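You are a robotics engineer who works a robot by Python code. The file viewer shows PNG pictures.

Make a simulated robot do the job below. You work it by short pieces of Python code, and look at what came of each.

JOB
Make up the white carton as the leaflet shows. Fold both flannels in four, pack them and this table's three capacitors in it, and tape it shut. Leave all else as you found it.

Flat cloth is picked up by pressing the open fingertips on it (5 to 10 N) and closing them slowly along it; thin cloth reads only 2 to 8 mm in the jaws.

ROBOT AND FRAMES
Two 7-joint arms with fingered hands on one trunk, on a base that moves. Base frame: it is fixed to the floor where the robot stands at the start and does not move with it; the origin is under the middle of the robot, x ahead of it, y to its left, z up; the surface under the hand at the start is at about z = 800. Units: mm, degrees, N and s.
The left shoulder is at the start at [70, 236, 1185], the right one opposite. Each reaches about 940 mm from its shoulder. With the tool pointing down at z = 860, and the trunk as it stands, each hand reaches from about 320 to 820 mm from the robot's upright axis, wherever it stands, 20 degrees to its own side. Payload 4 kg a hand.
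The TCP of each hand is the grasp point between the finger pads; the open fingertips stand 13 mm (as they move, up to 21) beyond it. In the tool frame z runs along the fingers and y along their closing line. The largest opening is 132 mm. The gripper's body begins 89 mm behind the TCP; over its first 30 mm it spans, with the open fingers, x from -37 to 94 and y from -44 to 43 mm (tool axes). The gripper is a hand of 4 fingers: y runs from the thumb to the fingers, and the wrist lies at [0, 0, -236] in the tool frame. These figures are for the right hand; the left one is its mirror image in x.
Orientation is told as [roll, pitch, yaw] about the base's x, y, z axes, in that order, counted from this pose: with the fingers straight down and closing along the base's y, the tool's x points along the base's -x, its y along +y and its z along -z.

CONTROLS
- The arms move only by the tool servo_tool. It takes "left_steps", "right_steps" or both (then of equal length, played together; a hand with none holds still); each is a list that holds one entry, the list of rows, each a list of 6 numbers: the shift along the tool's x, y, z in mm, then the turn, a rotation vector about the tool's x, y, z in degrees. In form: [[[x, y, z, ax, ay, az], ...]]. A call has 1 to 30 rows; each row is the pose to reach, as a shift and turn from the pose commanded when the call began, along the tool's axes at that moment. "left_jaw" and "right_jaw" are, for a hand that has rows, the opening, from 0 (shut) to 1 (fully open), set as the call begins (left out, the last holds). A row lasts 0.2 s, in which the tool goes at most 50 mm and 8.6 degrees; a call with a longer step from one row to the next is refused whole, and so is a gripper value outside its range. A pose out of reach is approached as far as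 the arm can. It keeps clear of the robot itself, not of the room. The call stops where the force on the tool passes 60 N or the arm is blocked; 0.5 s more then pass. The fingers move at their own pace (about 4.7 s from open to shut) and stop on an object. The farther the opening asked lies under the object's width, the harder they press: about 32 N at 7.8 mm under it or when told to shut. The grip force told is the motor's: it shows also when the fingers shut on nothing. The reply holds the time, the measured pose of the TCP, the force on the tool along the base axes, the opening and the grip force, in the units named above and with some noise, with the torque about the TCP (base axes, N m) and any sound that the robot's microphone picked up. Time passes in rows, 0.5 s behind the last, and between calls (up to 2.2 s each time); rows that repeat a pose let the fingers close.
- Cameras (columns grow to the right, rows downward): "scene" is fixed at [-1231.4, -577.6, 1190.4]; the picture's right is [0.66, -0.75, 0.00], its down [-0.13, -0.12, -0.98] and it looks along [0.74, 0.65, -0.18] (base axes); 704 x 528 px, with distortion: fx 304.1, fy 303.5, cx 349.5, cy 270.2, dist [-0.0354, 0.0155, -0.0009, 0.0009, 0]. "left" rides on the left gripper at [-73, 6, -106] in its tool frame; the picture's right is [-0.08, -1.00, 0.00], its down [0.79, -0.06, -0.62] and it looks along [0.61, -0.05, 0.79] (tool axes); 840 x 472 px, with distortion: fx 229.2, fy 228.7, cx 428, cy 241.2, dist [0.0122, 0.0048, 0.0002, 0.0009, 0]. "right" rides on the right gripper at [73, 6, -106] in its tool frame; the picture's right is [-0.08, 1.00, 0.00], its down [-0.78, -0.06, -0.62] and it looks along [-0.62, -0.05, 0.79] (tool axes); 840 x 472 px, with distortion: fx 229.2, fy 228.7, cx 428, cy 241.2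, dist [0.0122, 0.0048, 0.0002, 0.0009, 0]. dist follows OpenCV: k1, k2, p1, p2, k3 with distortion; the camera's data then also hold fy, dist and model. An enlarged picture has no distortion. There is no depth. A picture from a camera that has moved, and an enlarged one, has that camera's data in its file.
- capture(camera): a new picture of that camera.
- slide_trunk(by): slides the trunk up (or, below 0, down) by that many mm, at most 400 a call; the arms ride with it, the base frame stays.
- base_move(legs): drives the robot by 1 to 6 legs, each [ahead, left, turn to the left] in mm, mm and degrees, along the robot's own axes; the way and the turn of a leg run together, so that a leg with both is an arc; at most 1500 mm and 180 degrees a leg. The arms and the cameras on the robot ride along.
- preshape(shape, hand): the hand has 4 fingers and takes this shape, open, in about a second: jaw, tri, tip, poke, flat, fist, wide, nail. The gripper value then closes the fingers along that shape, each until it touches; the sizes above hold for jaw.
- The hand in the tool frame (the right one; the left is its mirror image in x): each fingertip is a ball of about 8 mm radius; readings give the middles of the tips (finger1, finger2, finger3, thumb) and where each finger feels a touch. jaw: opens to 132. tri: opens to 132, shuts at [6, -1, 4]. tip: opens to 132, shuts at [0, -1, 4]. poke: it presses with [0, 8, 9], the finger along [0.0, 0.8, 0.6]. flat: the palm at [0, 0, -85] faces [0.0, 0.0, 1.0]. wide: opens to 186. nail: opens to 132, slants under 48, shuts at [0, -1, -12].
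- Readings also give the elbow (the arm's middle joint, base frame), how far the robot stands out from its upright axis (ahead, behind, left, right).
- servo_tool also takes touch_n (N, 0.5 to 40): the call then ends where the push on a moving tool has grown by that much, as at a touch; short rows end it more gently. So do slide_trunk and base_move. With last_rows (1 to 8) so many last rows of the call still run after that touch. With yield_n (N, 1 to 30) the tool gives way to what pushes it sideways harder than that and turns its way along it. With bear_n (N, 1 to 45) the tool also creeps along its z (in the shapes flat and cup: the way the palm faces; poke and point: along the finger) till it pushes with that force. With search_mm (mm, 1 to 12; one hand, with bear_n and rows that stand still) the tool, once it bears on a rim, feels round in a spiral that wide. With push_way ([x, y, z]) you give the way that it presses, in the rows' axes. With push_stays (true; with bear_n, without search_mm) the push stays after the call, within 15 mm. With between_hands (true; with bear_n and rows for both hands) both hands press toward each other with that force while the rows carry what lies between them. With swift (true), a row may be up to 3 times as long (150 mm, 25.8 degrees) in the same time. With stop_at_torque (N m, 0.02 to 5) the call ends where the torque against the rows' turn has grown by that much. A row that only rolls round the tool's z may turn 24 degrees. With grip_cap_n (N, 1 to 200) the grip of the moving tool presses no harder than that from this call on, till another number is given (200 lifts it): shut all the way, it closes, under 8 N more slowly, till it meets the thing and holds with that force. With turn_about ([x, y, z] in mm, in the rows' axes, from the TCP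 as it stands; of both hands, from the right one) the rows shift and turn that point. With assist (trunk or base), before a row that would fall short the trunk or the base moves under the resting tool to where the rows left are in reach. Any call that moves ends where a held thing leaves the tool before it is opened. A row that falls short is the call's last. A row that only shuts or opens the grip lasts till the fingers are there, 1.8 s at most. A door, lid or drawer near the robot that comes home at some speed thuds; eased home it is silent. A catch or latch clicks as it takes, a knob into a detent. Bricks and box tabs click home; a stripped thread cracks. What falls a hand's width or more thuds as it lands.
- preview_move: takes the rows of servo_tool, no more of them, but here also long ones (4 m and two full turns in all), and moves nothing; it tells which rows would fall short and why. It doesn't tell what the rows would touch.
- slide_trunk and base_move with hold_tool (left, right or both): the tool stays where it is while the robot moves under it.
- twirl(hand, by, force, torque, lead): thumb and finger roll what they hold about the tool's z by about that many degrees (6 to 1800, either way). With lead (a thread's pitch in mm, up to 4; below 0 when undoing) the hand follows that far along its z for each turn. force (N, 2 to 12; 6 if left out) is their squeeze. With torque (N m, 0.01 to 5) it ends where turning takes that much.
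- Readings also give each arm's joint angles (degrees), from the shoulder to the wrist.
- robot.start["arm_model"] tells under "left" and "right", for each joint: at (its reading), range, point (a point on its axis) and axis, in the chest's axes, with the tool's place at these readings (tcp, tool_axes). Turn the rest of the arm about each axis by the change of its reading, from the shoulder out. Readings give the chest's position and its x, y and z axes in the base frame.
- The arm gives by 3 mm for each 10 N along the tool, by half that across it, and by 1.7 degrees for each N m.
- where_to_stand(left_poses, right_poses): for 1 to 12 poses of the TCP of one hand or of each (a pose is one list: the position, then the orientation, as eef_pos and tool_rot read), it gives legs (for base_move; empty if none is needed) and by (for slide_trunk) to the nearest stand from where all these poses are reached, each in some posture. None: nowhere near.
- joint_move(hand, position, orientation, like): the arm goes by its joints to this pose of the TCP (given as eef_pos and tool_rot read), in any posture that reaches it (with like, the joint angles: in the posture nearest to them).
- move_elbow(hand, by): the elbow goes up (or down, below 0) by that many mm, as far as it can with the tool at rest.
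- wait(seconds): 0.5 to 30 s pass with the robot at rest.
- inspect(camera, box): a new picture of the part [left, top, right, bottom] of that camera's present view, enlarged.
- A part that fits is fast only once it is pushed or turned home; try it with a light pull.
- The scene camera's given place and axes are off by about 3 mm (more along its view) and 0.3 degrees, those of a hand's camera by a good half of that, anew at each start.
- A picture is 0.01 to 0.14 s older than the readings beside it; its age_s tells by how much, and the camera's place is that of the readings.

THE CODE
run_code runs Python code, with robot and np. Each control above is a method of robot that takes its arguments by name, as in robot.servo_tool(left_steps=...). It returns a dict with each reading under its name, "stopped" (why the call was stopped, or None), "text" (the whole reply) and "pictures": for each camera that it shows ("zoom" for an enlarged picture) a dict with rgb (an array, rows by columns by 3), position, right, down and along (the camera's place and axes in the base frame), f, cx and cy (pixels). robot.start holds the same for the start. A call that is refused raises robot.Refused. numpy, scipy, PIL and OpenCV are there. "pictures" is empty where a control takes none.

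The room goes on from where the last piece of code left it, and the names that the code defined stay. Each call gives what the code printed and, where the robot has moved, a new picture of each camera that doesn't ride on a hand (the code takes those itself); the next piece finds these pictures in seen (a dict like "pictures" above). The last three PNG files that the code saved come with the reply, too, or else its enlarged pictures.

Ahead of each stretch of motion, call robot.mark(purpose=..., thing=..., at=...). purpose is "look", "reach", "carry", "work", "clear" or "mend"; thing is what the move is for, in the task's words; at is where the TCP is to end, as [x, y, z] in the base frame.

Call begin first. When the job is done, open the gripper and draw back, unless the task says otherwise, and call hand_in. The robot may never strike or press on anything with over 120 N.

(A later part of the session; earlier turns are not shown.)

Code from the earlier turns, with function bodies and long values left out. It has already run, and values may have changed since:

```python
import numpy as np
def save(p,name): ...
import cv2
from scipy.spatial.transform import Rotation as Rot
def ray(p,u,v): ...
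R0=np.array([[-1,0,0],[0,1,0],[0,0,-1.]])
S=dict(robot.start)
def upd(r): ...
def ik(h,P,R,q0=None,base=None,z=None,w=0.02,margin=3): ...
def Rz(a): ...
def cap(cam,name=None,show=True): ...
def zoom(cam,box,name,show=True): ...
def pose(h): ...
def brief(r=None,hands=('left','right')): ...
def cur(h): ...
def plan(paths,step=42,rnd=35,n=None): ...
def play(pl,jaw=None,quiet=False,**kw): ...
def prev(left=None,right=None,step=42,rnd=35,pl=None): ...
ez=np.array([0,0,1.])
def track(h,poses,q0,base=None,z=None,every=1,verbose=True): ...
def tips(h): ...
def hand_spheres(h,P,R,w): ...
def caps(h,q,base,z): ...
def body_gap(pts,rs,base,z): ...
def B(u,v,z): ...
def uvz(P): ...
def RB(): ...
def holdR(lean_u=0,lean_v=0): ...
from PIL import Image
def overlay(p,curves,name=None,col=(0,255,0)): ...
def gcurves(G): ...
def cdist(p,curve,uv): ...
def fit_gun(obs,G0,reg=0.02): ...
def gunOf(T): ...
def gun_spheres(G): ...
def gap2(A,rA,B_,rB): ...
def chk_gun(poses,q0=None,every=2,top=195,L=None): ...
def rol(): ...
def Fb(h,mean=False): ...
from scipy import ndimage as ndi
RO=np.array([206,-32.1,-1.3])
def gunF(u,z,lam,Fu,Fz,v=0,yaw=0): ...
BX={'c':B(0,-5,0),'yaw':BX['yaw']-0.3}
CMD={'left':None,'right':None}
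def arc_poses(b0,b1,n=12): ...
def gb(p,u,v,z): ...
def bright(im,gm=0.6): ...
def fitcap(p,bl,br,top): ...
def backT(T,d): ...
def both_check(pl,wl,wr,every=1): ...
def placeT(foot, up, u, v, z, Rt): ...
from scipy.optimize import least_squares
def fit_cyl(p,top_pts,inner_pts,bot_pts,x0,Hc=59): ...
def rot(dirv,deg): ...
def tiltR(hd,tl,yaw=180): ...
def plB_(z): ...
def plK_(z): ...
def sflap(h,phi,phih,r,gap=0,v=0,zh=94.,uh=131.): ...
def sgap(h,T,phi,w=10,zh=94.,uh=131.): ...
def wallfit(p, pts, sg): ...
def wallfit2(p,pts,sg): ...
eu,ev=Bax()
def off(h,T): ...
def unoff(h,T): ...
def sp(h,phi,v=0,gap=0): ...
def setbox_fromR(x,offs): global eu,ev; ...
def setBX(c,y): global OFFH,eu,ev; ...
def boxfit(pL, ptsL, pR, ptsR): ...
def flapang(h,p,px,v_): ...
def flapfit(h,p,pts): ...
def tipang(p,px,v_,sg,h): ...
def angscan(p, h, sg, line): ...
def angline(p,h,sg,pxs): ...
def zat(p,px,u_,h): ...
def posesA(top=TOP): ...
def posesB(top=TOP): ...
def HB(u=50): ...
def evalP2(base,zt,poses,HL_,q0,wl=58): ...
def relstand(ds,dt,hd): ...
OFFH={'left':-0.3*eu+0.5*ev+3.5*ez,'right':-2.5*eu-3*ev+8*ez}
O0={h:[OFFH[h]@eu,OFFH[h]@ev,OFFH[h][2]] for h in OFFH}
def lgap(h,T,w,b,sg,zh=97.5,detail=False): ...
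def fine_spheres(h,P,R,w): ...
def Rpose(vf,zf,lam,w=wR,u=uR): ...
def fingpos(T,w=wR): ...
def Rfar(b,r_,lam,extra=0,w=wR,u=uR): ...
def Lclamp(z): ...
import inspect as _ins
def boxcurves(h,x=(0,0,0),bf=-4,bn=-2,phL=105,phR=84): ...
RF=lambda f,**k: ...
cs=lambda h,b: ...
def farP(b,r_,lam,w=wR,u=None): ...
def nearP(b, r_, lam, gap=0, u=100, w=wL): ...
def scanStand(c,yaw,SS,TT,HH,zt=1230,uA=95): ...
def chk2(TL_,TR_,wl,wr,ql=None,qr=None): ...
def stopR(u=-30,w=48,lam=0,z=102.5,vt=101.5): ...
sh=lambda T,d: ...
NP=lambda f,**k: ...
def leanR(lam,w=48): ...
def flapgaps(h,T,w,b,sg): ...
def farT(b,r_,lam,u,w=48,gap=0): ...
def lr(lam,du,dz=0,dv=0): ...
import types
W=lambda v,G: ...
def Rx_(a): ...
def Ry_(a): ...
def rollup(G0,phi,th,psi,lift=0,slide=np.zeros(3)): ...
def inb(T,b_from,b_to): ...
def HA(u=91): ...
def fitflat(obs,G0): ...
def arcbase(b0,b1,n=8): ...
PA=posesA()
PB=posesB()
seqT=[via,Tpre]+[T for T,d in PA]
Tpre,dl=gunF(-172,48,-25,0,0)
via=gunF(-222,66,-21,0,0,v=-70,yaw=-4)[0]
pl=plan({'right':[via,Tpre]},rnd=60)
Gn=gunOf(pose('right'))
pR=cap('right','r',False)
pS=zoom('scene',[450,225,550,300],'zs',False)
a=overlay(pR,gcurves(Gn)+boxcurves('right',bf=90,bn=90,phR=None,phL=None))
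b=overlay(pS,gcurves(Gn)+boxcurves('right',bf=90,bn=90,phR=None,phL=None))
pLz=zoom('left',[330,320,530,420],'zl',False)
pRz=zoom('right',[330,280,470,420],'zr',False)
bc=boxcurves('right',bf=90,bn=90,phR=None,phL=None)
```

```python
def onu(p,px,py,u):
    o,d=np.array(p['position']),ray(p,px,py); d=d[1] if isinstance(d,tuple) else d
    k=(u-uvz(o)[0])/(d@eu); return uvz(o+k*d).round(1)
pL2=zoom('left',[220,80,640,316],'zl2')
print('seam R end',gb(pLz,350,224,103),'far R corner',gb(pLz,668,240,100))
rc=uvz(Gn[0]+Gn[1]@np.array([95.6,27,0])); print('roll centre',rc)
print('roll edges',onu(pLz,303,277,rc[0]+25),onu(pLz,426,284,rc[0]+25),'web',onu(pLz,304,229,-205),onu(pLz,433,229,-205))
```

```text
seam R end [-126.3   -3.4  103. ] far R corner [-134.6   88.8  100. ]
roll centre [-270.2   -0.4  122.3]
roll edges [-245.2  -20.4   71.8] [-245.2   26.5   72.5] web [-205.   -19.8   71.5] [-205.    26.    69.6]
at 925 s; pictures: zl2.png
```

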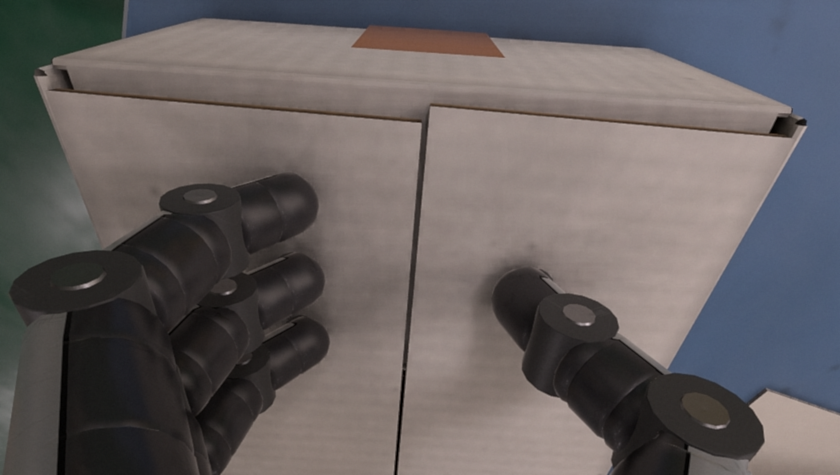

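```python
print('seam L end',gb(pL2,426,114,103),'L corners',gb(pL2,52,66,98.5),gb(pL2,793,113,98.5))
for z_ in (94,96,98): print('far R corner (right cam)',gb(pRz,327,80,z_),'seam end',gb(pRz,259,283,z_+5))
print('tape corner',onu(pRz,368,296,-132))
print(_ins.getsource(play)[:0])
import re
cands=[k for k,v in globals().items() if isinstance(v,types.FunctionType)]
print(cands)
```

```text
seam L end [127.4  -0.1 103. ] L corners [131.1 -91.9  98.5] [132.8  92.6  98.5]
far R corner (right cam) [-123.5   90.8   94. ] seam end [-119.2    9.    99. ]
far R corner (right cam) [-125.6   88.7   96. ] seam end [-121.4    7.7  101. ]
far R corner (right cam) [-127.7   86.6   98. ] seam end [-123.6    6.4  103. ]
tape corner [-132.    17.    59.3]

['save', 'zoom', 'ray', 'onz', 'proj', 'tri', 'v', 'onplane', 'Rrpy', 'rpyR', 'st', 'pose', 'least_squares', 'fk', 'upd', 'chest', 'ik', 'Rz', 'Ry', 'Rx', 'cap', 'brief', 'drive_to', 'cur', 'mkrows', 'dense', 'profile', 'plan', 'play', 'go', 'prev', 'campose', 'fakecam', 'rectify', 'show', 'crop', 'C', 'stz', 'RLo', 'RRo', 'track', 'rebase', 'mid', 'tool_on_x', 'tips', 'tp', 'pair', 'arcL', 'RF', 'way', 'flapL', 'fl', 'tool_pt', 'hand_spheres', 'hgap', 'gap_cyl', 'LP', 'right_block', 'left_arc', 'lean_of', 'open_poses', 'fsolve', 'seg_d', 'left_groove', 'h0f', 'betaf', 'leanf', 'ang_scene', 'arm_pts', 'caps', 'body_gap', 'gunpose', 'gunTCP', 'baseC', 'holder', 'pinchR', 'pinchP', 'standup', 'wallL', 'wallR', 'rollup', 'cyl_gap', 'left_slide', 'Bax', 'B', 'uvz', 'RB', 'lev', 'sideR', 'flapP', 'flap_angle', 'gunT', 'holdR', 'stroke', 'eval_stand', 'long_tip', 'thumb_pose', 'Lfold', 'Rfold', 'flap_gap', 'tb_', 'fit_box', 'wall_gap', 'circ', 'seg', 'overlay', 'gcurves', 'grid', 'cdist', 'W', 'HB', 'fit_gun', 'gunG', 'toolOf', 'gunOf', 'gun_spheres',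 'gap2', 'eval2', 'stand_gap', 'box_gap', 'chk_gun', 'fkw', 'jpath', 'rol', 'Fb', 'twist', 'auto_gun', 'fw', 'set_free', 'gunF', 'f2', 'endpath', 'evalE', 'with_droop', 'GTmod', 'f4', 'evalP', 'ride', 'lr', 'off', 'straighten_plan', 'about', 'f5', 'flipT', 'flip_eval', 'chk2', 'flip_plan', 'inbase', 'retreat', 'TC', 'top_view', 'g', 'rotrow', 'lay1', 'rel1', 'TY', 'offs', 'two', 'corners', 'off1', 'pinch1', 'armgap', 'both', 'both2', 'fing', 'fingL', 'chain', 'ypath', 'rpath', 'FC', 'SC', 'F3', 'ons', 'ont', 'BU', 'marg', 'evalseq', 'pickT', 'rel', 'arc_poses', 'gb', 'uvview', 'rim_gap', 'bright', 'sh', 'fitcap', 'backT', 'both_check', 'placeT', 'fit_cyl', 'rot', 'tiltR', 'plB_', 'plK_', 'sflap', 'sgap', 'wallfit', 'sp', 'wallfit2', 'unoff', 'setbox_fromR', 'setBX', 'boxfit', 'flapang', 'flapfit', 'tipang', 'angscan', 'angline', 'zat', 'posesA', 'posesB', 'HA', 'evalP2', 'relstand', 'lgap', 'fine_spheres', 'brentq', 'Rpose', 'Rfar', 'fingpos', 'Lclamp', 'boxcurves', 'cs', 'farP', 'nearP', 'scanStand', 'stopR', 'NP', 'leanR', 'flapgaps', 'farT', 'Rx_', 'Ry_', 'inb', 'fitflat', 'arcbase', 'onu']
at 925 s; pictures: none, as the robot has not moved
```

```python
def onv(p,px,py,v_):
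    o,d=ray(p,px,py); k=(v_-uvz(o)[1])/(d@ev); return uvz(o+k*d).round(1)
pS2=zoom('scene',[490,250,540,290],'zs2')
print('near R bottom',onv(pS,386,423,-95),'near L bottom',onv(pS,41,396,-92),'near R top',onv(pS,391,298,-95),'roller',onv(pS,436,349,-22),'hub',onv(pS,585,279,-25),'far R top',onv(pS,383,265,88))
print(rol(),uvz(Gn[0]+Gn[1]@np.array([95.6,27,28])))
```

```text
near R bottom [-133.5  -95.     5.9] near L bottom [131.3 -92.    3.1] near R top [-128.8  -95.   108. ] roller [-168.9  -22.    56.7] hub [-268.7  -25.   122.6] far R top [-129.3   88.   108.9]
(array([-168.4,    1.2,   49.3]), -26.2) [-270.2  -28.4  122.2]
at 925 s; pictures: zs2.png
```

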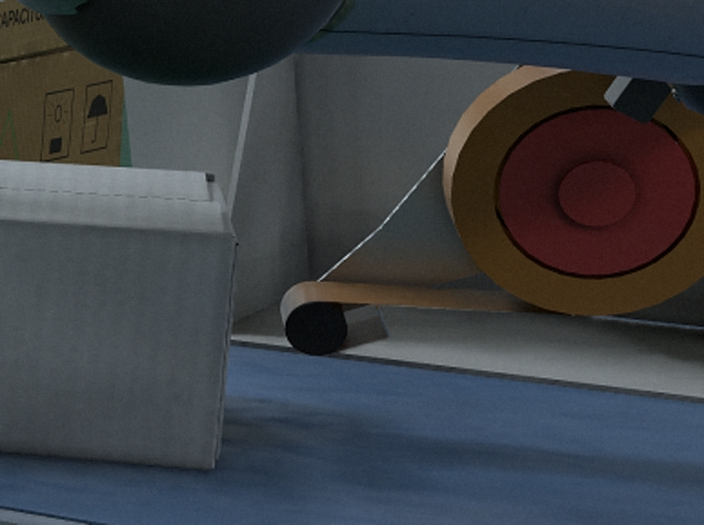

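```python
O0['right']=(0,0,0); O0['left']=(0,3.5,3.5)
setBX(B(0,-5.2,0),BX['yaw']-0.75); print(OFFH, rol())
TOP=100
Wp=[gunF(-148,TOP-59,-26,0,0)[0],gunF(-146,TOP-58,-26,-3,0)[0],gunF(-146,TOP-54,-26,-5.8,0)[0]]
pl=plan({'right':Wp},n=7,rnd=8); prev(pl=pl)
F0=Fb('right')[0]; print('free force',F0)
S['heard']=None
robot.mark(purpose='work',thing='tape on the carton',at=Wp[-1][0].round().tolist())
r=play(pl); print(Fb('right')[0]-F0,Fb('left'),rol(),r.get('heard'))
pS2=zoom('scene',[480,235,560,295],'zs2'); pRz=zoom('right',[300,240,520,420],'zr')
```

```text
{'left': array([3.4, 0.9, 3.5]), 'right': array([0., 0., 0.])} (array([-168.3,    8.6,   49.3]), -26.2)
every row is in reach
right fingertips at the last pose, as now bent (base frame): [[719.0, -279.0, 1023.0], [714.0, -264.0, 1006.0], [710.0, -250.0, 988.0], [706.0, -241.0, 1028.0]]
free force [-0.7 -0.7 -2.6]
t 926.6 stopped=None base=[66.7, 241.1, -39.4] chestz=1240.0
 R P[706.2, -259.5, 1015.1] rpy[-90.0, 49.0, 105.2] F[0.6, -6.2, -2.9] M[-1.0, 0.04, 0.11] w18.4 g31.7 q[49, 12, -30, 54, -37, 14, 158]
  >> left_touch: [[-24.7, 36.0, 14.1], [-2.1, 34.2, 14.3], [19.6, 32.9, 14.0], [-2.6, -34.3, 13.3]] | right_touch: [[21.8, 5.5, 3.7], [-1.8, 11.6, 5.1], [-23.7, 16.1, 6.4], [1.3, -12.3, 2.5]] | right joints allow a turn about the tool's z of: [70.0, -360.0] | heard: rip, snap, rip | stops so far: 1, the hardest at 85 N
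[-5.4 -0.4 -0.3] (array([ 2.2, -1.6, 18.7]), array([-0.1,  0.2,  0.1])) (array([-108.9,   -0.4,   82.1]), -41.0) rip, snap, rip
at 927 s; pictures: scene, zs2.png, zr.png
```

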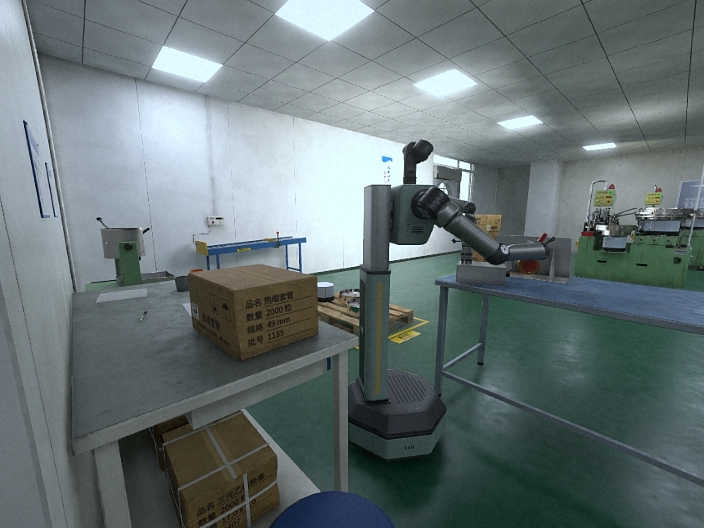

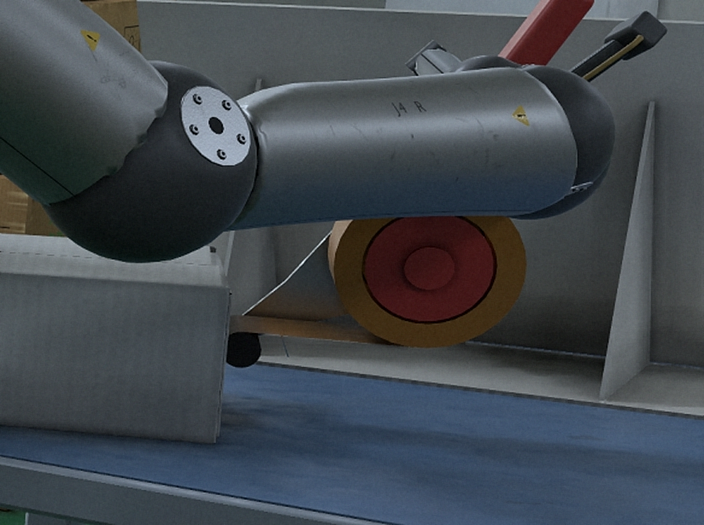

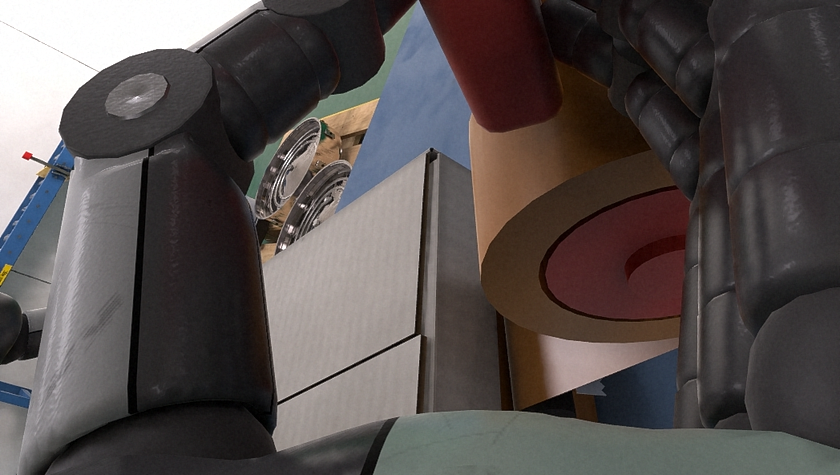

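```python
print('roller',onv(pS2,244,349,-22),'hub',onv(pS2,429,268,-25),'wall top',onv(pS2,228,287,-92),'bottom',onv(pS2,217,441,-92))
print('tape edge',onu(pRz,497,316,-132),onu(pRz,502,410,-132),'wall top edge',onu(pRz,433,400,-132),onu(pRz,438,153,-132))
print(gunF(-146,TOP-54,-26,-5.8,0)[1])
pz=zoom('right',[410,310,480,360],'zr2')
```

```text
roller [-146.4  -22.    55.6] hub [-247.1  -25.   117.9] wall top [-131.   -92.   107.2] bottom [-132.9  -92.     6.1]
tape edge [-132.    17.9   63.9] [-132.   -18.8   63.1] wall top edge [-132.   -24.2  100.4] [-132.    86.5  103.5]
16.753796080367483
at 927 s; pictures: zr2.png
```

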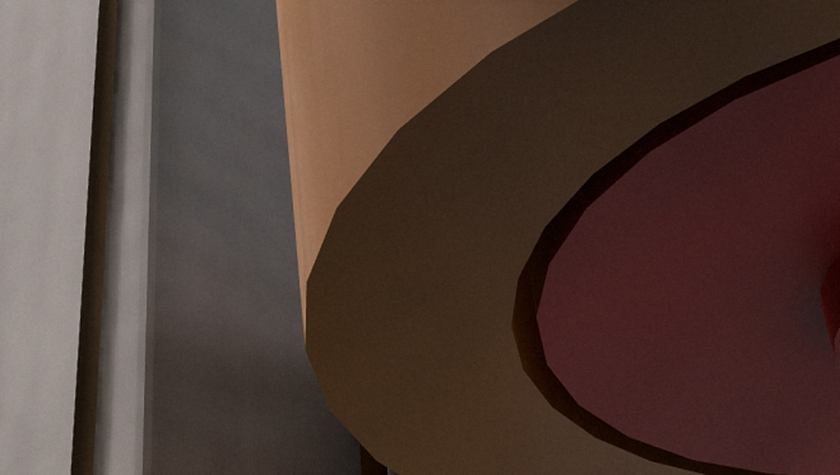

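```python
Wp=[gunF(-146,TOP-30,-25,-5.9,0)[0],gunF(-146,TOP-13,-24,-5.9,0)[0],gunF(-141,TOP+1,-18,-3.8,2)[0],gunF(-131,TOP+11.5,-6,-1.5,.5)[0],gunF(-118,TOP+12.5,1,0,1)[0]]
pl=plan({'right':Wp},n=14,rnd=5); prev(pl=pl)
chk_gun(pl['right'],every=4,top=101)
robot.mark(purpose='work',thing='tape on the carton',at=Wp[-1][0].round().tolist())
r=play(pl); print(Fb('right')[0]-F0,Fb('left'),rol(),r.get('heard'))
pS2=zoom('scene',[470,225,550,285],'zs2'); pRz=zoom('right',[300,240,520,420],'zr'); pLz=zoom('left',[330,320,530,420],'zl')
```

```text
every row is in reach
right fingertips at the last pose, as now bent (base frame): [[682.0, -151.0, 1141.0], [684.0, -155.0, 1118.0], [687.0, -161.0, 1096.0], [673.0, -123.0, 1117.0]]
0 [ 706. -255. 1024.] [ 49  12 -29  54 -37  13 159] 0 roller [-101.   -0.   96.] stand 159 box -20 cap 143 left 147 body 254 low 74
4 [ 700. -235. 1078.] [ 48  14 -30  67 -36   6 157] 0 roller [-108.   -0.  120.] stand 161 box 5 cap 165 left 150 body 252 low 106
8 [ 689. -192. 1105.] [ 46  17 -34  79 -32  -1 147] 0 roller [-116.   -0.  114.] stand 168 box 2 cap 188 left 149 body 243 low 103
12 [ 676. -146. 1118.] [ 45  18 -39  89 -27  -7 136] 0 roller [-123.   -0.  112.] stand 176 box 2 cap 209 left 138 body 233 low 103
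13 [ 675. -142. 1118.] [ 45  19 -39  90 -27  -7 135] 0 roller [-124.   -0.  112.] stand 177 box 2 cap 212 left 136 body 232 low 103
t 929.8 stopped=None base=[66.6, 241.1, -39.4] chestz=1239.4
 R P[674.4, -140.4, 1117.5] rpy[86.7, 87.6, -77.7] F[-0.6, -1.4, -2.4] M[0.04, 0.33, 0.16] w18.4 g31.8 q[42, 16, -34, 91, -30, -9, 132]
  >> left_touch: [[-23.9, 33.6, 14.3], [-1.5, 33.9, 14.6], -, [-1.7, -34.8, 12.3]] | right_touch: [[23.0, 8.2, 5.6], [0.5, 10.0, 3.6], [-23.3, 12.7, 5.4], [0.4, -12.1, 3.3]] | right joints allow a turn about the tool's z of: [60.0, -360.0] | heard: rip | stops so far: 1, the hardest at 85 N
[-0.5 -0.3  0.2] (array([ 1.6, -0.9, 17.9]), array([-0.2,  0.2,  0.1])) (array([-121.8,   -0.6,  111.1]), 2.4) rip
at 930 s; pictures: scene, zs2.png, zr.png, zl.png
```

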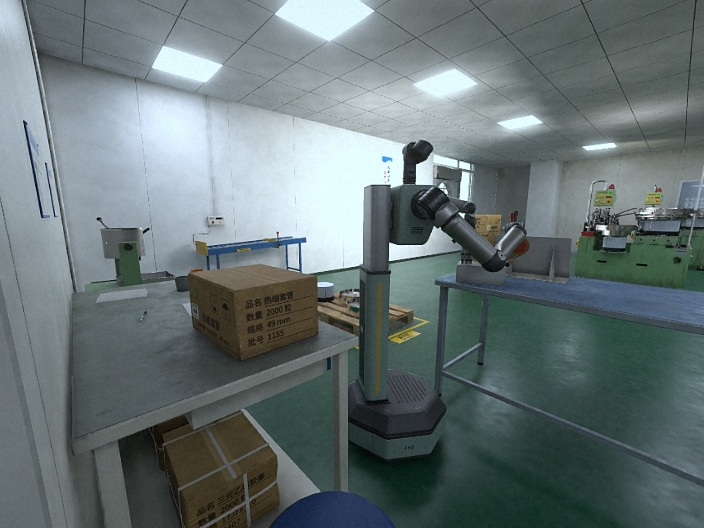

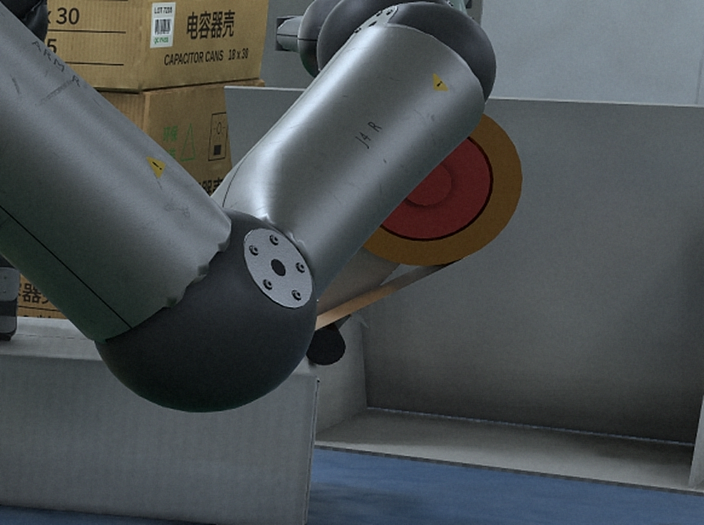

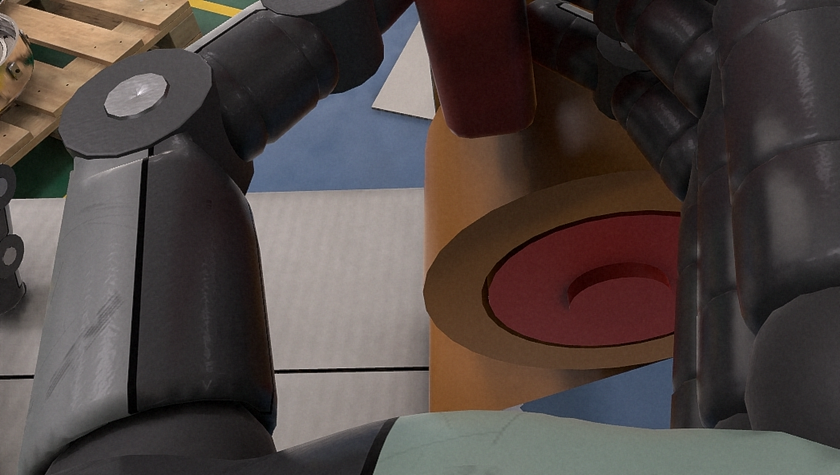

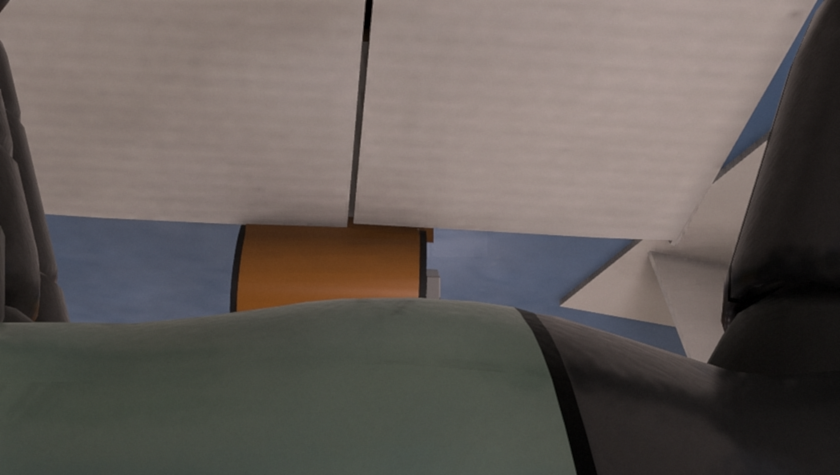

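```python
print('roller',onv(pS2,325,347,-30),'hub',onv(pS2,428,183,-33),'wall top',onv(pS2,315,376,-92),'bottom',onv(pS2,309,524,-92))
print('roller ends (left cam)',onu(pLz,232,275,-138),onu(pLz,426,275,-138),'seam',gb(pLz,351,224,103))
Gn=gunOf(pose('right')); print(uvz(Gn[0]+Gn[1]@np.array([95.6,27,28])),rol())
obs=[(pRz,'roll',[(424,290),(438,245),(500,200),(560,180),(445,332),(500,358),(580,369)]),(pRz,'red',[(483,290),(520,242),(600,214),(520,333),(590,347)]),(pRz,'hub',[(571,303),(620,278),(665,290),(620,330)]),(pRz,'hr',[(420,10),(437,105)]),(pRz,'hl',[(526,10),(536,100)])]
Gf,ff=fit_gun(obs,Gn); print(ff.round(1))
PR,RR=pose('right'); print('gun in tool',(RR.T@(Gf[0]-PR)).round(1),np.degrees(Rot.from_matrix(R0.T@RR.T@Gf[1]).as_rotvec()).round(1),'roller',uvz(Gf[0]+Gf[1]@RO).round(1))
overlay(pRz,gcurves(Gf),'o1.png')
```

```text
roller [-137.1  -30.   116.4] hub [-186.8  -33.   227. ] wall top [-130.6  -92.   106.2] bottom [-135.   -92.     9.7]
roller ends (left cam) [-138.   -28.5  112.9] [-138.    25.5  110.6] seam [-126.1    3.5  103. ]
[-176.3  -29.4  223.9] (array([-121.8,   -0.6,  111.1]), 2.4)
[-1.3 -0.6 -0.2 -0.2  0.5  0.  -0.6  0.8  1.1  1.8 -0.1 -0.5 -1.3 -0.1 -1.6  0.9 -0.3  2.  -0.4 -0.8]
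gun in tool [ 2.6  1.1 -1.3] [0.2 0.2 3.4] roller [-135.9   -2.1  113.5]
at 930 s; pictures: o1.png
```

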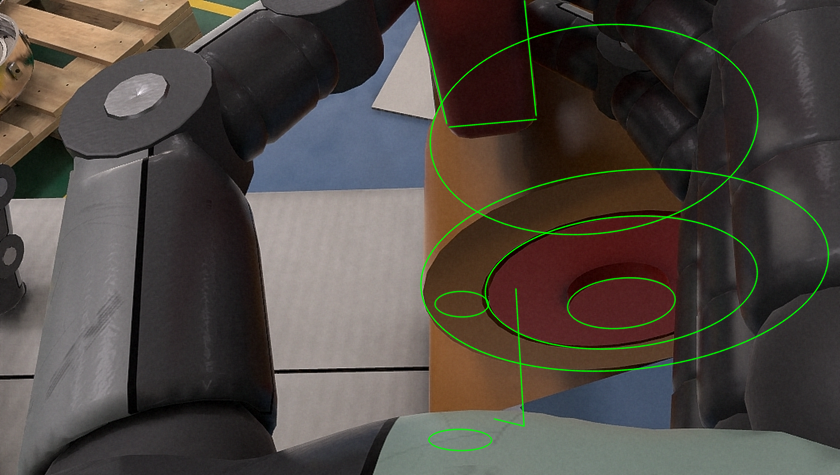

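```python
P,R=cur('right')
T1=(P+eu*11+ez*3+ev*4.5,R)
robot.mark(purpose='work',thing='tape on the carton',at=(P+eu*112).round().tolist())
r=play({'right':[(P+eu*4+ez*3+ev*3,R),T1]},quiet=True); print(r.get('heard'),Fb('right')[0]-F0)
du=[0,0,1,3,8,16,26,38,50,62,74,85,94,100,102]
pl={'right':[(T1[0]+eu*d_,R) for d_ in du]}
chk_gun([(T[0]-ez*3,T[1]) for T in pl['right'][-2:]],every=4,top=101)
r=play(pl,bear_n=7,push_way=(R.T@(-ez)).round(4).tolist()); print(Fb('right')[0]-F0,Fb('left'),rol(),r.get('heard'))
pS2=zoom('scene',[450,215,540,283],'zs2'); pRz=zoom('right',[300,240,520,420],'zr'); pLz=zoom('left',[300,250,560,410],'zl')
```

```text
None [-0.1  0.   0.1]
0 [ 650.  -33. 1118.] [ 36  13 -41 104 -23 -22 130] 0 roller [-13.   4. 112.] stand 201 box 2 cap 296 left 25 body 175 low 103
1 [ 649.  -31. 1118.] [ 36  13 -41 104 -22 -22 130] 0 roller [-11.   4. 112.] stand 202 box 2 cap 298 left 23 body 174 low 103
t 934.0 stopped=None base=[66.6, 241.1, -39.4] chestz=1239.4
 R P[648.9, -30.8, 1120.2] rpy[90.1, 87.4, -74.2] F[0.0, -2.0, 4.6] M[-0.07, 0.33, 0.18] w18.0 g31.8 q[35, 12, -40, 105, -24, -23, 129]
  >> left_touch: [[-25.5, 34.0, 13.7], [-1.5, 34.2, 13.9], -, [-2.1, -35.6, 12.6]] | right_touch: [[22.9, 8.2, 4.5], [0.0, 9.9, 4.0], [-23.1, 12.0, 5.2], [-0.2, -11.8, 2.8]] | right joints allow a turn about the tool's z of: [60.0, -360.0] | heard: rip, rip, rip | stops so far: 1, the hardest at 85 N
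[-1.2  0.2  7.2] (array([ 0.9, -1.1, 17.2]), array([-0.2,  0.2,  0.1])) (array([-10.1,   4.4, 113.7]), 2.6) rip, rip, rip
at 934 s; pictures: scene, zs2.png, zr.png, zl.png
```

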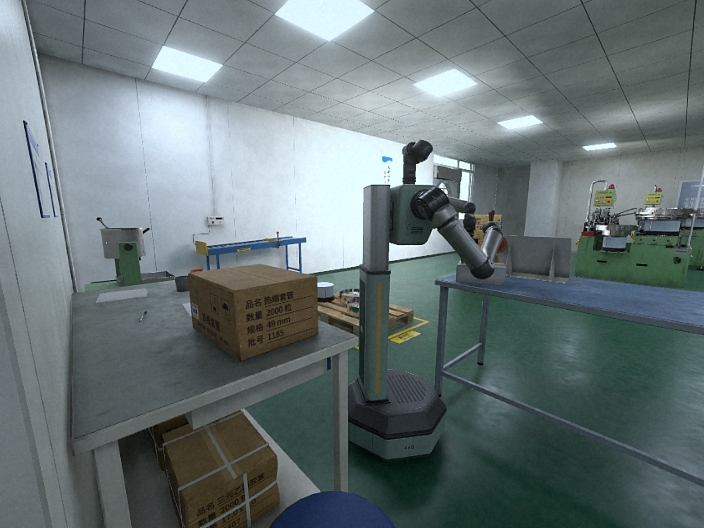

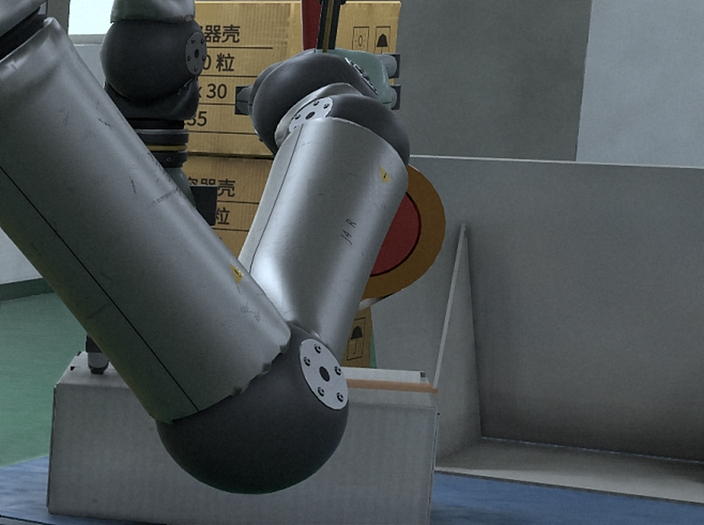

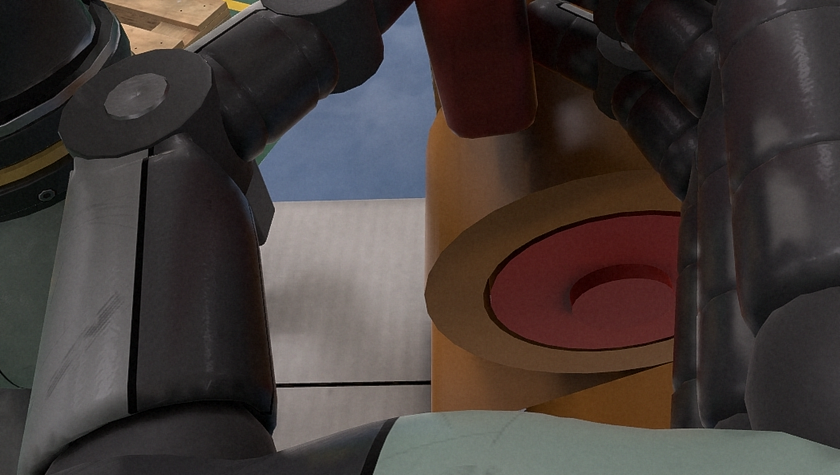

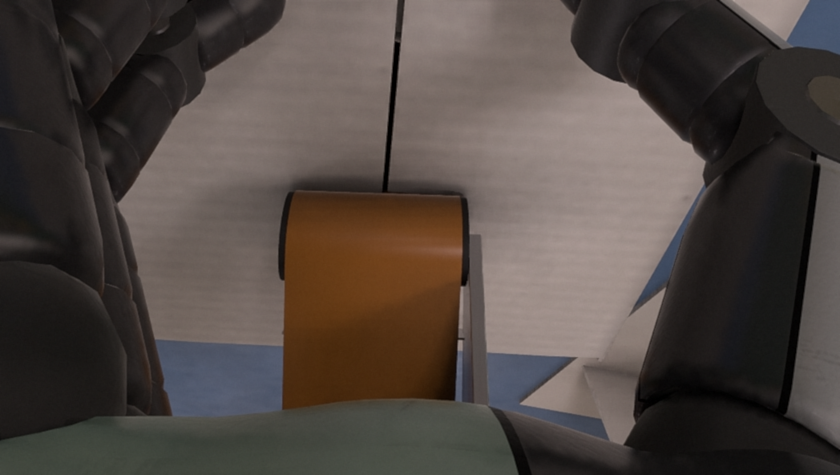

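```python
PR,RR=pose('right'); Gn=gunOf(pose('right'))
obs=[(pRz,'roll',[(426,293),(440,247),(502,201),(560,181),(447,335),(502,361),(580,372)]),(pRz,'red',[(485,293),(522,243),(600,215),(522,336),(590,350)]),(pRz,'hub',[(573,306),(622,280),(666,293),(622,333)]),(pRz,'hr',[(420,10),(437,105)]),(pRz,'hl',[(527,10),(537,100)])]
Gf,ff=fit_gun(obs,Gn); print('gun in tool',(RR.T@(Gf[0]-PR)).round(1),np.degrees(Rot.from_matrix(R0.T@RR.T@Gf[1]).as_rotvec()).round(1),'roller',uvz(Gf[0]+Gf[1]@RO).round(1))
print('roller front (left cam)',gb(pLz,293,191,112),gb(pLz,463,196,112),'seam',gb(pLz,386,190,103.5),gb(pLz,399,10,103.5))
b0=S['robot x, y, heading']; z0=S['chest position'][2]
PBn=[gunF(-24,TOP+13,0,0,7),gunF(20,TOP+13,5,0,7),gunF(60,TOP+13,10,0,7),gunF(110,TOP+13,20,0,6),gunF(138,TOP+13,32,0,0),gunF(153,TOP+5,46,0,0),gunF(146,TOP-13,55,5,0),gunF(146,TOP-54,55,5,0),gunF(146,TOP-40,30,3,0)]
def gapsB(HL_,poses,wl=50):
    ql,e,er=ik('left',*HL_,q0=S['left_joint angles']); lb,lr_=caps('left',ql,b0,z0); h2,r2=hand_spheres('left',*HL_,wl); q=np.array(S['right_joint angles'],float); out=[]
    for T,d in poses:
        q,e2,er2=ik('right',*T,q0=q); a,ra=caps('right',q,b0,z0); hs,hr_=hand_spheres('right',*T,20); gs,gr=gun_spheres((gunOf(T)[0],gunOf(T)[1]@Rz(d))); A_=np.vstack([a[3:],hs,gs]); rA=np.r_[ra[3:],hr_,gr]
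        out.append((round(gap2(A_,rA,lb,lr_)),round(gap2(A_,rA,h2,r2)),round(body_gap(A_[4:],rA[4:],b0,z0)+15),round(e2+3*er2)))
    return round(e+3*er),ql.round().astype(int).tolist(),out,q
for u_ in (20,50,80):
    for lv in (4,12):
        Rh_=holdR(0,lv); HL_=(B(u_,80,TOP+12)-Rh_@np.array([0,33,5.]),Rh_)
        o=gapsB(HL_,PBn); print(u_,lv,uvz(HL_[0]).round(),o[0],o[1],'arm',[k[0] for k in o[2]],'hand',min(k[1] for k in o[2]),'body',min(k[2] for k in o[2]),'e',max(k[3] for k in o[2]))
print(o[3].round())
```

```text
gun in tool [ 2.   1.2 -1.1] [ 0.3 -0.2  3.6] roller [-25.    1.5 115.5]
roller front (left cam) [-11.4 -22.5 112. ] [ -9.1  25.1 112. ] seam [-20.8   3.6 103.5] [ 50.9   3.  103.5]
20 4 [ 20. 113. 115.] 0 [104, 27, -126, 64, -69, 28, 2] arm [84, 60, 38, 26, 53, 76, 126, 166, 92] hand 31 body 38 e 0
20 12 [ 20. 113. 110.] 0 [104, 24, -133, 56, -65, 42, -1] arm [113, 82, 52, 25, 46, 71, 124, 164, 92] hand 34 body 38 e 0
50 4 [ 50. 113. 115.] 0 [105, 34, -124, 72, -70, 24, 3] arm [101, 71, 53, 33, 52, 80, 128, 163, 89] hand 31 body 38 e 0
50 12 [ 50. 113. 110.] 0 [104, 31, -127, 64, -68, 36, -2] arm [127, 99, 71, 44, 54, 77, 125, 165, 89] hand 34 body 38 e 0
80 4 [ 80. 113. 115.] 0 [106, 39, -123, 79, -70, 21, 4] arm [119, 82, 64, 44, 54, 86, 123, 155, 85] hand 31 body 38 e 0
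80 12 [ 80. 113. 110.] 0 [105, 37, -125, 71, -70, 31, -2] arm [143, 111, 88, 55, 57, 82, 127, 164, 90] hand 33 body 38 e 0
[ 28.   3. -80. 112.  26. -34.  63.]
at 934 s; pictures: none, as the robot has not moved
```

```python
CMD['left']=None; PL,RL=pose('left')
print([uvz(t-OFFH['left']).round(1) for t in tips('left')])
Rh_=holdR(0,9); wl=45
HL=off('left',(B(84,79,110.5+5.5)-Rh_@np.array([0,8+wl/2,5.]),Rh_))
pl=plan({'left':[(PL+ez*14+ev*4,RL),(HL[0]+ez*10-ev*4,Rh_),HL]},n=7,rnd=10)
for T in pl['left']:
    ql,e,er=ik('left',*T); lb,lr_=caps('left',ql,b0,z0); h2,r2=hand_spheres('left',*T,wl)
    a,ra=caps('right',np.array(S['right_joint angles'],float),b0,z0); hs,hr_=hand_spheres('right',*pose('right'),20); gs,gr=gun_spheres(Gf)
    print(uvz(T[0]).round(),uvz(T[0]+T[1]@np.array([0,31,5.])-OFFH['left']).round(),round(gap2(np.vstack([a[3:],hs,gs]),np.r_[ra[3:],hr_,gr],np.vstack([lb,h2]),np.r_[lr_,r2])),end=' ; ')
robot.mark(purpose='reach',thing='white carton (hold it by its far edge)',at=HL[0].round().tolist())
r=play(pl,jaw={'left':wl/132},quiet=True); print(r.get('heard'),Fb('left'))
P,R=pose('left')
r=upd(robot.servo_tool(left_steps=[[[0,0,0,0,0,0]]*3],bear_n=18,push_way=(R.T@(-ez)).round(4).tolist(),push_stays=True)); CMD['left']=None; brief(r)
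print([uvz(t-OFFH['left']).round(1) for t in tips('left')],Fb('left'),Fb('right')[0]-F0)
pL=cap('left','l'); pS2=zoom('scene',[450,215,540,283],'zs2')
```

```text
[array([107.1, -32.1, 110. ]), array([ 84.4, -31. , 110.6]), array([ 61.4, -32.4, 110.4]), array([ 84.3,  33.5, 111.3])]
[ 84.   7. 126.] [ 84. -27. 118.] 31 ; [ 84.  23. 132.] [ 84. -12. 124.] 35 ; [ 84.  46. 131.] [ 84.  11. 125.] 46 ; [ 84.  69. 131.] [ 84.  34. 125.] 63 ; [ 84.  93. 130.] [ 84.  58. 126.] 72 ; [ 84. 109. 126.] [ 84.  74. 123.] 80 ; [ 84. 113. 120.] [ 84.  79. 116.] 81 ; None (array([-0.2,  0. , -0.2]), array([0., 0., 0.]))
t 936.4 stopped=None base=[66.6, 241.2, -39.4] chestz=1239.5
 L P[657.3, 94.4, 918.0] rpy[2.8, -0.1, 105.6] F[-0.1, 3.2, 16.9] M[0.27, -0.55, 0.13] w44.8 g0.0 q[107, 42, -117, 95, -72, 14, 17]
 R P[649.0, -29.5, 1120.3] rpy[87.7, 87.5, -76.6] F[-0.3, -1.5, 0.8] M[0.04, 0.29, 0.15] w18.4 g32.1 q[35, 12, -40, 105, -24, -23, 129]
  >> left_mean force: [0.43, 1.66, 10.5] | left_touch: [-, -, -, [-2.2, -33.5, 13.5]] | right_mean force: [-0.21, -1.53, 0.82] | right_touch: [[22.7, 8.6, 4.6], [0.2, 9.4, 4.4], [-23.5, 11.1, 5.3], [-0.3, -12.0, 3.8]] | left joints allow a turn about the tool's z of: [200.0, -160.0] | stops so far: 1, the hardest at 85 N
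[array([108. ,   9.6, 112.7]), array([ 85.5,   9.5, 112.7]), array([ 61.9,   9.5, 112.1]), array([ 84.7,  70.6, 111.5])] (array([ 3.1,  0.8, 16.9]), array([-0.6,  0.1,  0.1])) [-0.7  0.   3.4]
at 936 s; pictures: scene, l.png, zs2.png
```

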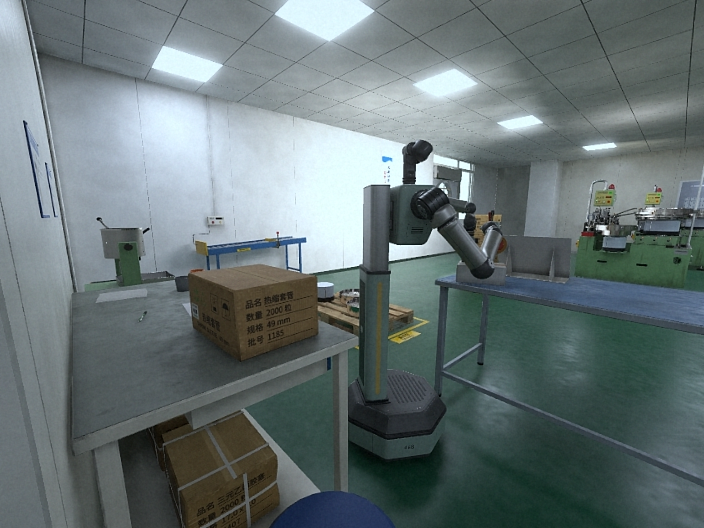

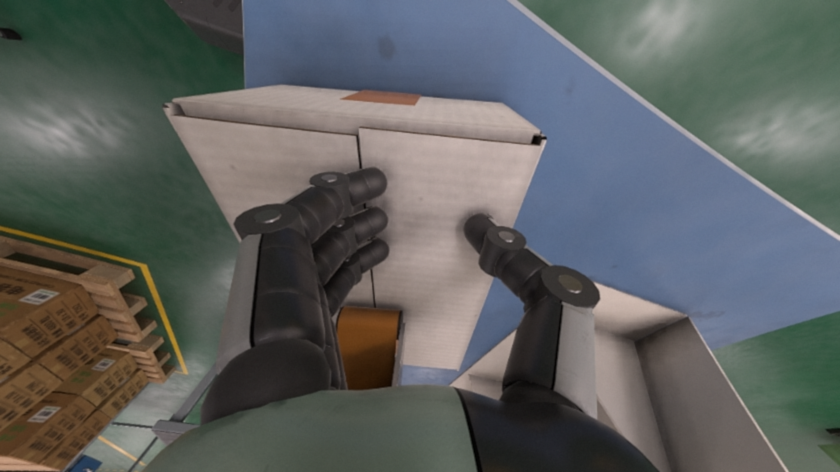

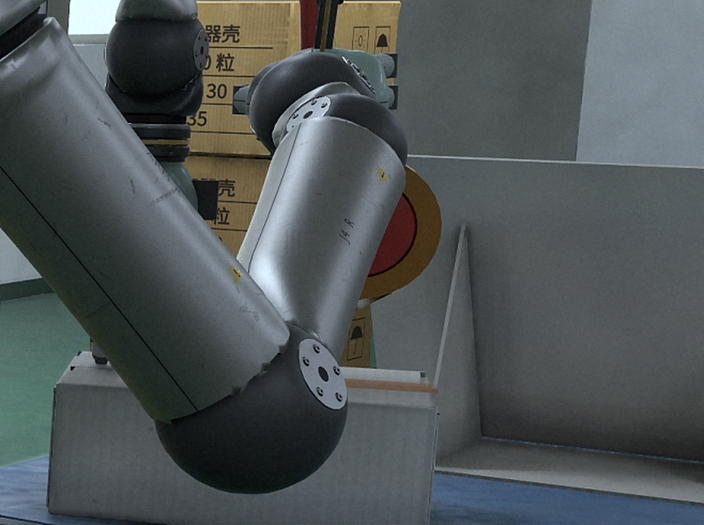

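```python
print({k:v for k,v in S.items() if 'stop' in k or 'left the' in k or 'lost' in k})
CMD['left']=None; PL,RL=pose('left'); wl=52
HL=off('left',(B(84,79,110.5+5.5)-Rh_@np.array([0,8+wl/2,5.]),Rh_))
pl=plan({'left':[(PL+ez*13+ev*4,RL),(HL[0]+ez*9-ev*4,Rh_),HL]},n=6,rnd=10)
robot.mark(purpose='reach',thing='white carton (hold it by its far edge)',at=HL[0].round().tolist())
r=play(pl,jaw={'left':wl/132}); print([uvz(t-OFFH['left']).round(1) for t in tips('left')],Fb('left'))
if not r['stopped'] and uvz(pose('left')[0])[1]>105:
    P,R=pose('left')
    r=upd(robot.servo_tool(left_steps=[[[0,0,0,0,0,0]]*3],bear_n=18,push_way=(R.T@(-ez)).round(4).tolist(),push_stays=True)); CMD['left']=None; brief(r)
    print([uvz(t-OFFH['left']).round(1) for t in tips('left')],Fb('left'),Fb('right')[0]-F0)
pL=cap('left','l'); pS2=zoom('scene',[450,215,540,283],'zs2')
```

```text
{'stopped': None, 'stopped in row 10 (left hand)': "the force on the tool changed by as much as was asked; the commanded pose now lies on the row's line, as far along as the tool got", 'stopped in row 9 (left hand)': "the force on the tool changed by as much as was asked; the commanded pose now lies on the row's line, as far along as the tool got", 'stopped in row 5 (right hand)': "the force on the tool changed by as much as was asked; the commanded pose now lies on the row's line, as far along as the tool got", 'stopped in row 3 (right hand)': 'the held thing left the tool; the commanded pose is now the measured one', 'stopped in row 3 (left hand)': 'the held thing left the tool; the commanded pose is now the measured one', 'stopped in row 2 (left hand)': 'the held thing left the tool; the commanded pose is now the measured one', 'stopped in row 6 (left hand)': "the force on the tool changed by as much as was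 asked; the commanded pose now lies on the row's line, as far along as the tool got", 'stopped in row 6 (right hand)': "the force on the tool changed by as much as was asked; the commanded pose now lies on the row's line, as far along as the tool got", 'stops so far': '1, the hardest at 85 N', 'stopped in row 7 (left hand)': 'the force on the tool passed its limit at 85 N (the readings are from after the stop); the commanded pose is now the measured one'}
t 938.0 stopped=None base=[66.6, 241.2, -39.4] chestz=1239.1
 L P[726.1, 112.4, 911.4] rpy[10.4, 0.1, 105.1] F[-0.7, 0.5, 4.6] M[0.0, 0.24, -0.01] w53.6 g0.1 q[104, 40, -120, 74, -73, 26, -2]
  >> left_touch: [[-24.6, 35.3, 14.1], [-3.2, 34.4, 14.2], [20.0, 35.1, 14.7], -] | right_touch: [[22.5, 9.3, 4.5], [-0.3, 9.6, 3.8], [-23.8, 11.3, 4.3], [-0.2, -12.3, 2.2]] | left joints allow a turn about the tool's z of: [180.0, -180.0] | heard: rip | stops so far: 1, the hardest at 85 N
[array([106.6,  75.8, 111.3]), array([ 84.6,  75.8, 110.7]), array([ 61. ,  75.3, 110.6]), array([ 83.9, 145.7, 100. ])] (array([ 0.7, -0.5,  4.6]), array([ 0.2,  0.1, -0. ]))
t 939.1 stopped=None base=[66.6, 241.2, -39.4] chestz=1239.3
 L P[725.9, 112.3, 910.3] rpy[11.2, 0.0, 105.0] F[-1.0, 2.2, 17.4] M[0.0, 0.75, -0.08] w53.6 g0.0 q[104, 40, -120, 73, -73, 28, -3]
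 R P[648.9, -29.9, 1120.3] rpy[88.0, 87.6, -76.3] F[-0.2, -1.4, 0.4] M[0.05, 0.28, 0.15] w18.4 g32.0 q[35, 12, -40, 105, -24, -23, 129]
  >> left_mean force: [-1.02, 1.88, 14.88] | left_touch: [[-25.1, 35.6, 13.7], [-1.4, 35.1, 14.0], [20.7, 35.3, 14.2], -] | right_mean force: [-0.23, -1.48, 0.39] | right_touch: [[22.8, 9.5, 5.4], [0.2, 10.4, 3.4], [-23.4, 11.0, 4.2], [-0.4, -12.0, 2.2]] | left joints allow a turn about the tool's z of: [180.0, -180.0] | stops so far: 1, the hardest at 85 N
[array([106.7,  75.6, 110.7]), array([ 84.7,  75.6, 110.1]), array([ 61.1,  76.2, 110.1]), array([ 83.8, 145.4,  98.4])] (array([ 2.4, -0.4, 17.4]), array([ 0.7,  0.2, -0.1])) [-0.6  0.1  3. ]
at 939 s; pictures: scene, l.png, zs2.png
```

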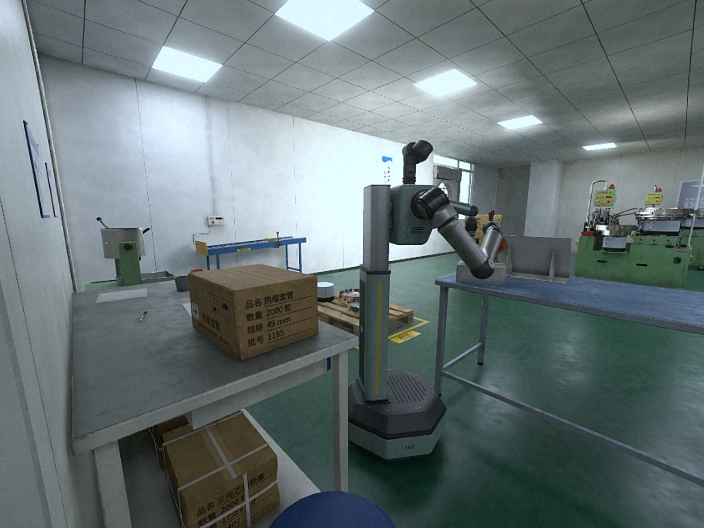

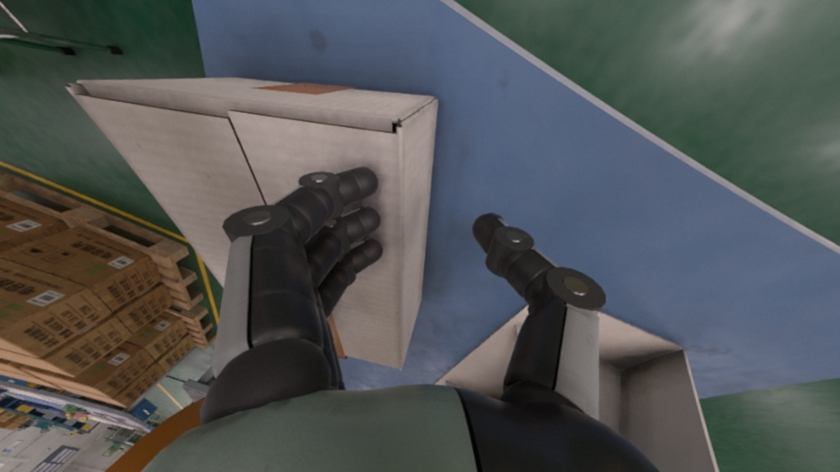

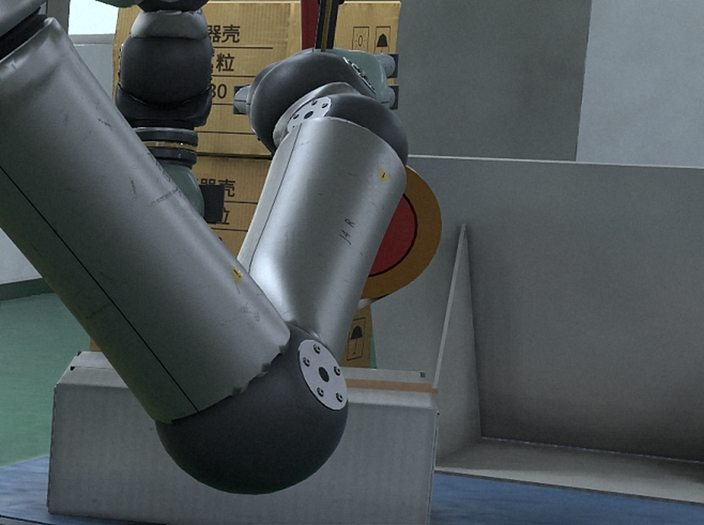

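```python
def gun_twist(show=False):
    p=cap('right','r',False); im=cv2.GaussianBlur(p['rgb'],(3,3),0).astype(float)
    m=(im[...,0]>1.55*im[...,1])&(im[...,0]>1.4*im[...,2])&(im[...,0]>30)&(im[...,1]<1.25*im[...,2]+4)
    lab,n=ndi.label(ndi.binary_opening(m,iterations=1)); k=np.bincount(lab[100:230,330:520].ravel())[1:].argmax()+1
    T=pose('right'); mids=[]
    for y in range(10,265,15):
        xs=np.where(lab[y]==k)[0]
        if len(xs)>20: mids.append(((xs[0]+xs[-1])/2,y))
    cl=np.c_[np.linspace(-100,40,15),np.zeros(15),np.full(15,8.)]
    def mk(x): return (T[0]+T[1]@np.array([2,x[1],-1.]),T[1]@R0@Rz(x[0]))
    s_=least_squares(lambda x:cdist(p,W(cl,mk(x)),mids),[0.,0]); G=mk(s_.x); a=G[1][:,0]
    if show: overlay(p,gcurves(G),'og.png')
    print('twist %.1f side %.1f rms %.2f n %d'%(*s_.x,np.sqrt((s_.fun**2).mean()),len(mids)),'roller',uvz(G[0]+G[1]@RO).round(1),'lam %.1f'%np.degrees(np.arctan2(-a@eu,-a@ez)))
    return G,s_.x
Gt,xt=gun_twist(True)
GT=(np.array([2,0,-1.]),R0.copy())
print(rol())
for f in [(-15,TOP+13,0,0,7),(20,TOP+13,5,0,7),(60,TOP+13,10,0,7),(110,TOP+13,19,0,7)]:
    T,d=gunF(*f); print(f,uvz(T[0]).round(1),round(d,1))
print(uvz(pose('right')[0]))
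```

```text
twist 3.0 side -0.4 rms 0.81 n 17 roller [-19.7   2.2 115.7] lam 5.4
(array([ -9.1,   2.1, 116.6]), 2.4)
(-15, 113, 0, 0, 7) [-47.1  -0.3 317. ] -4.4
(20, 113, 5, 0, 7) [  5.8  -0.3 319. ] -3.0
(60, 113, 10, 0, 7) [ 63.8  -0.3 319.5] -1.6
(110, 113, 19, 0, 7) [146.1  -0.3 316.3] 1.0
[-32.6   2.3 321.8]
at 939 s; pictures: og.png
```

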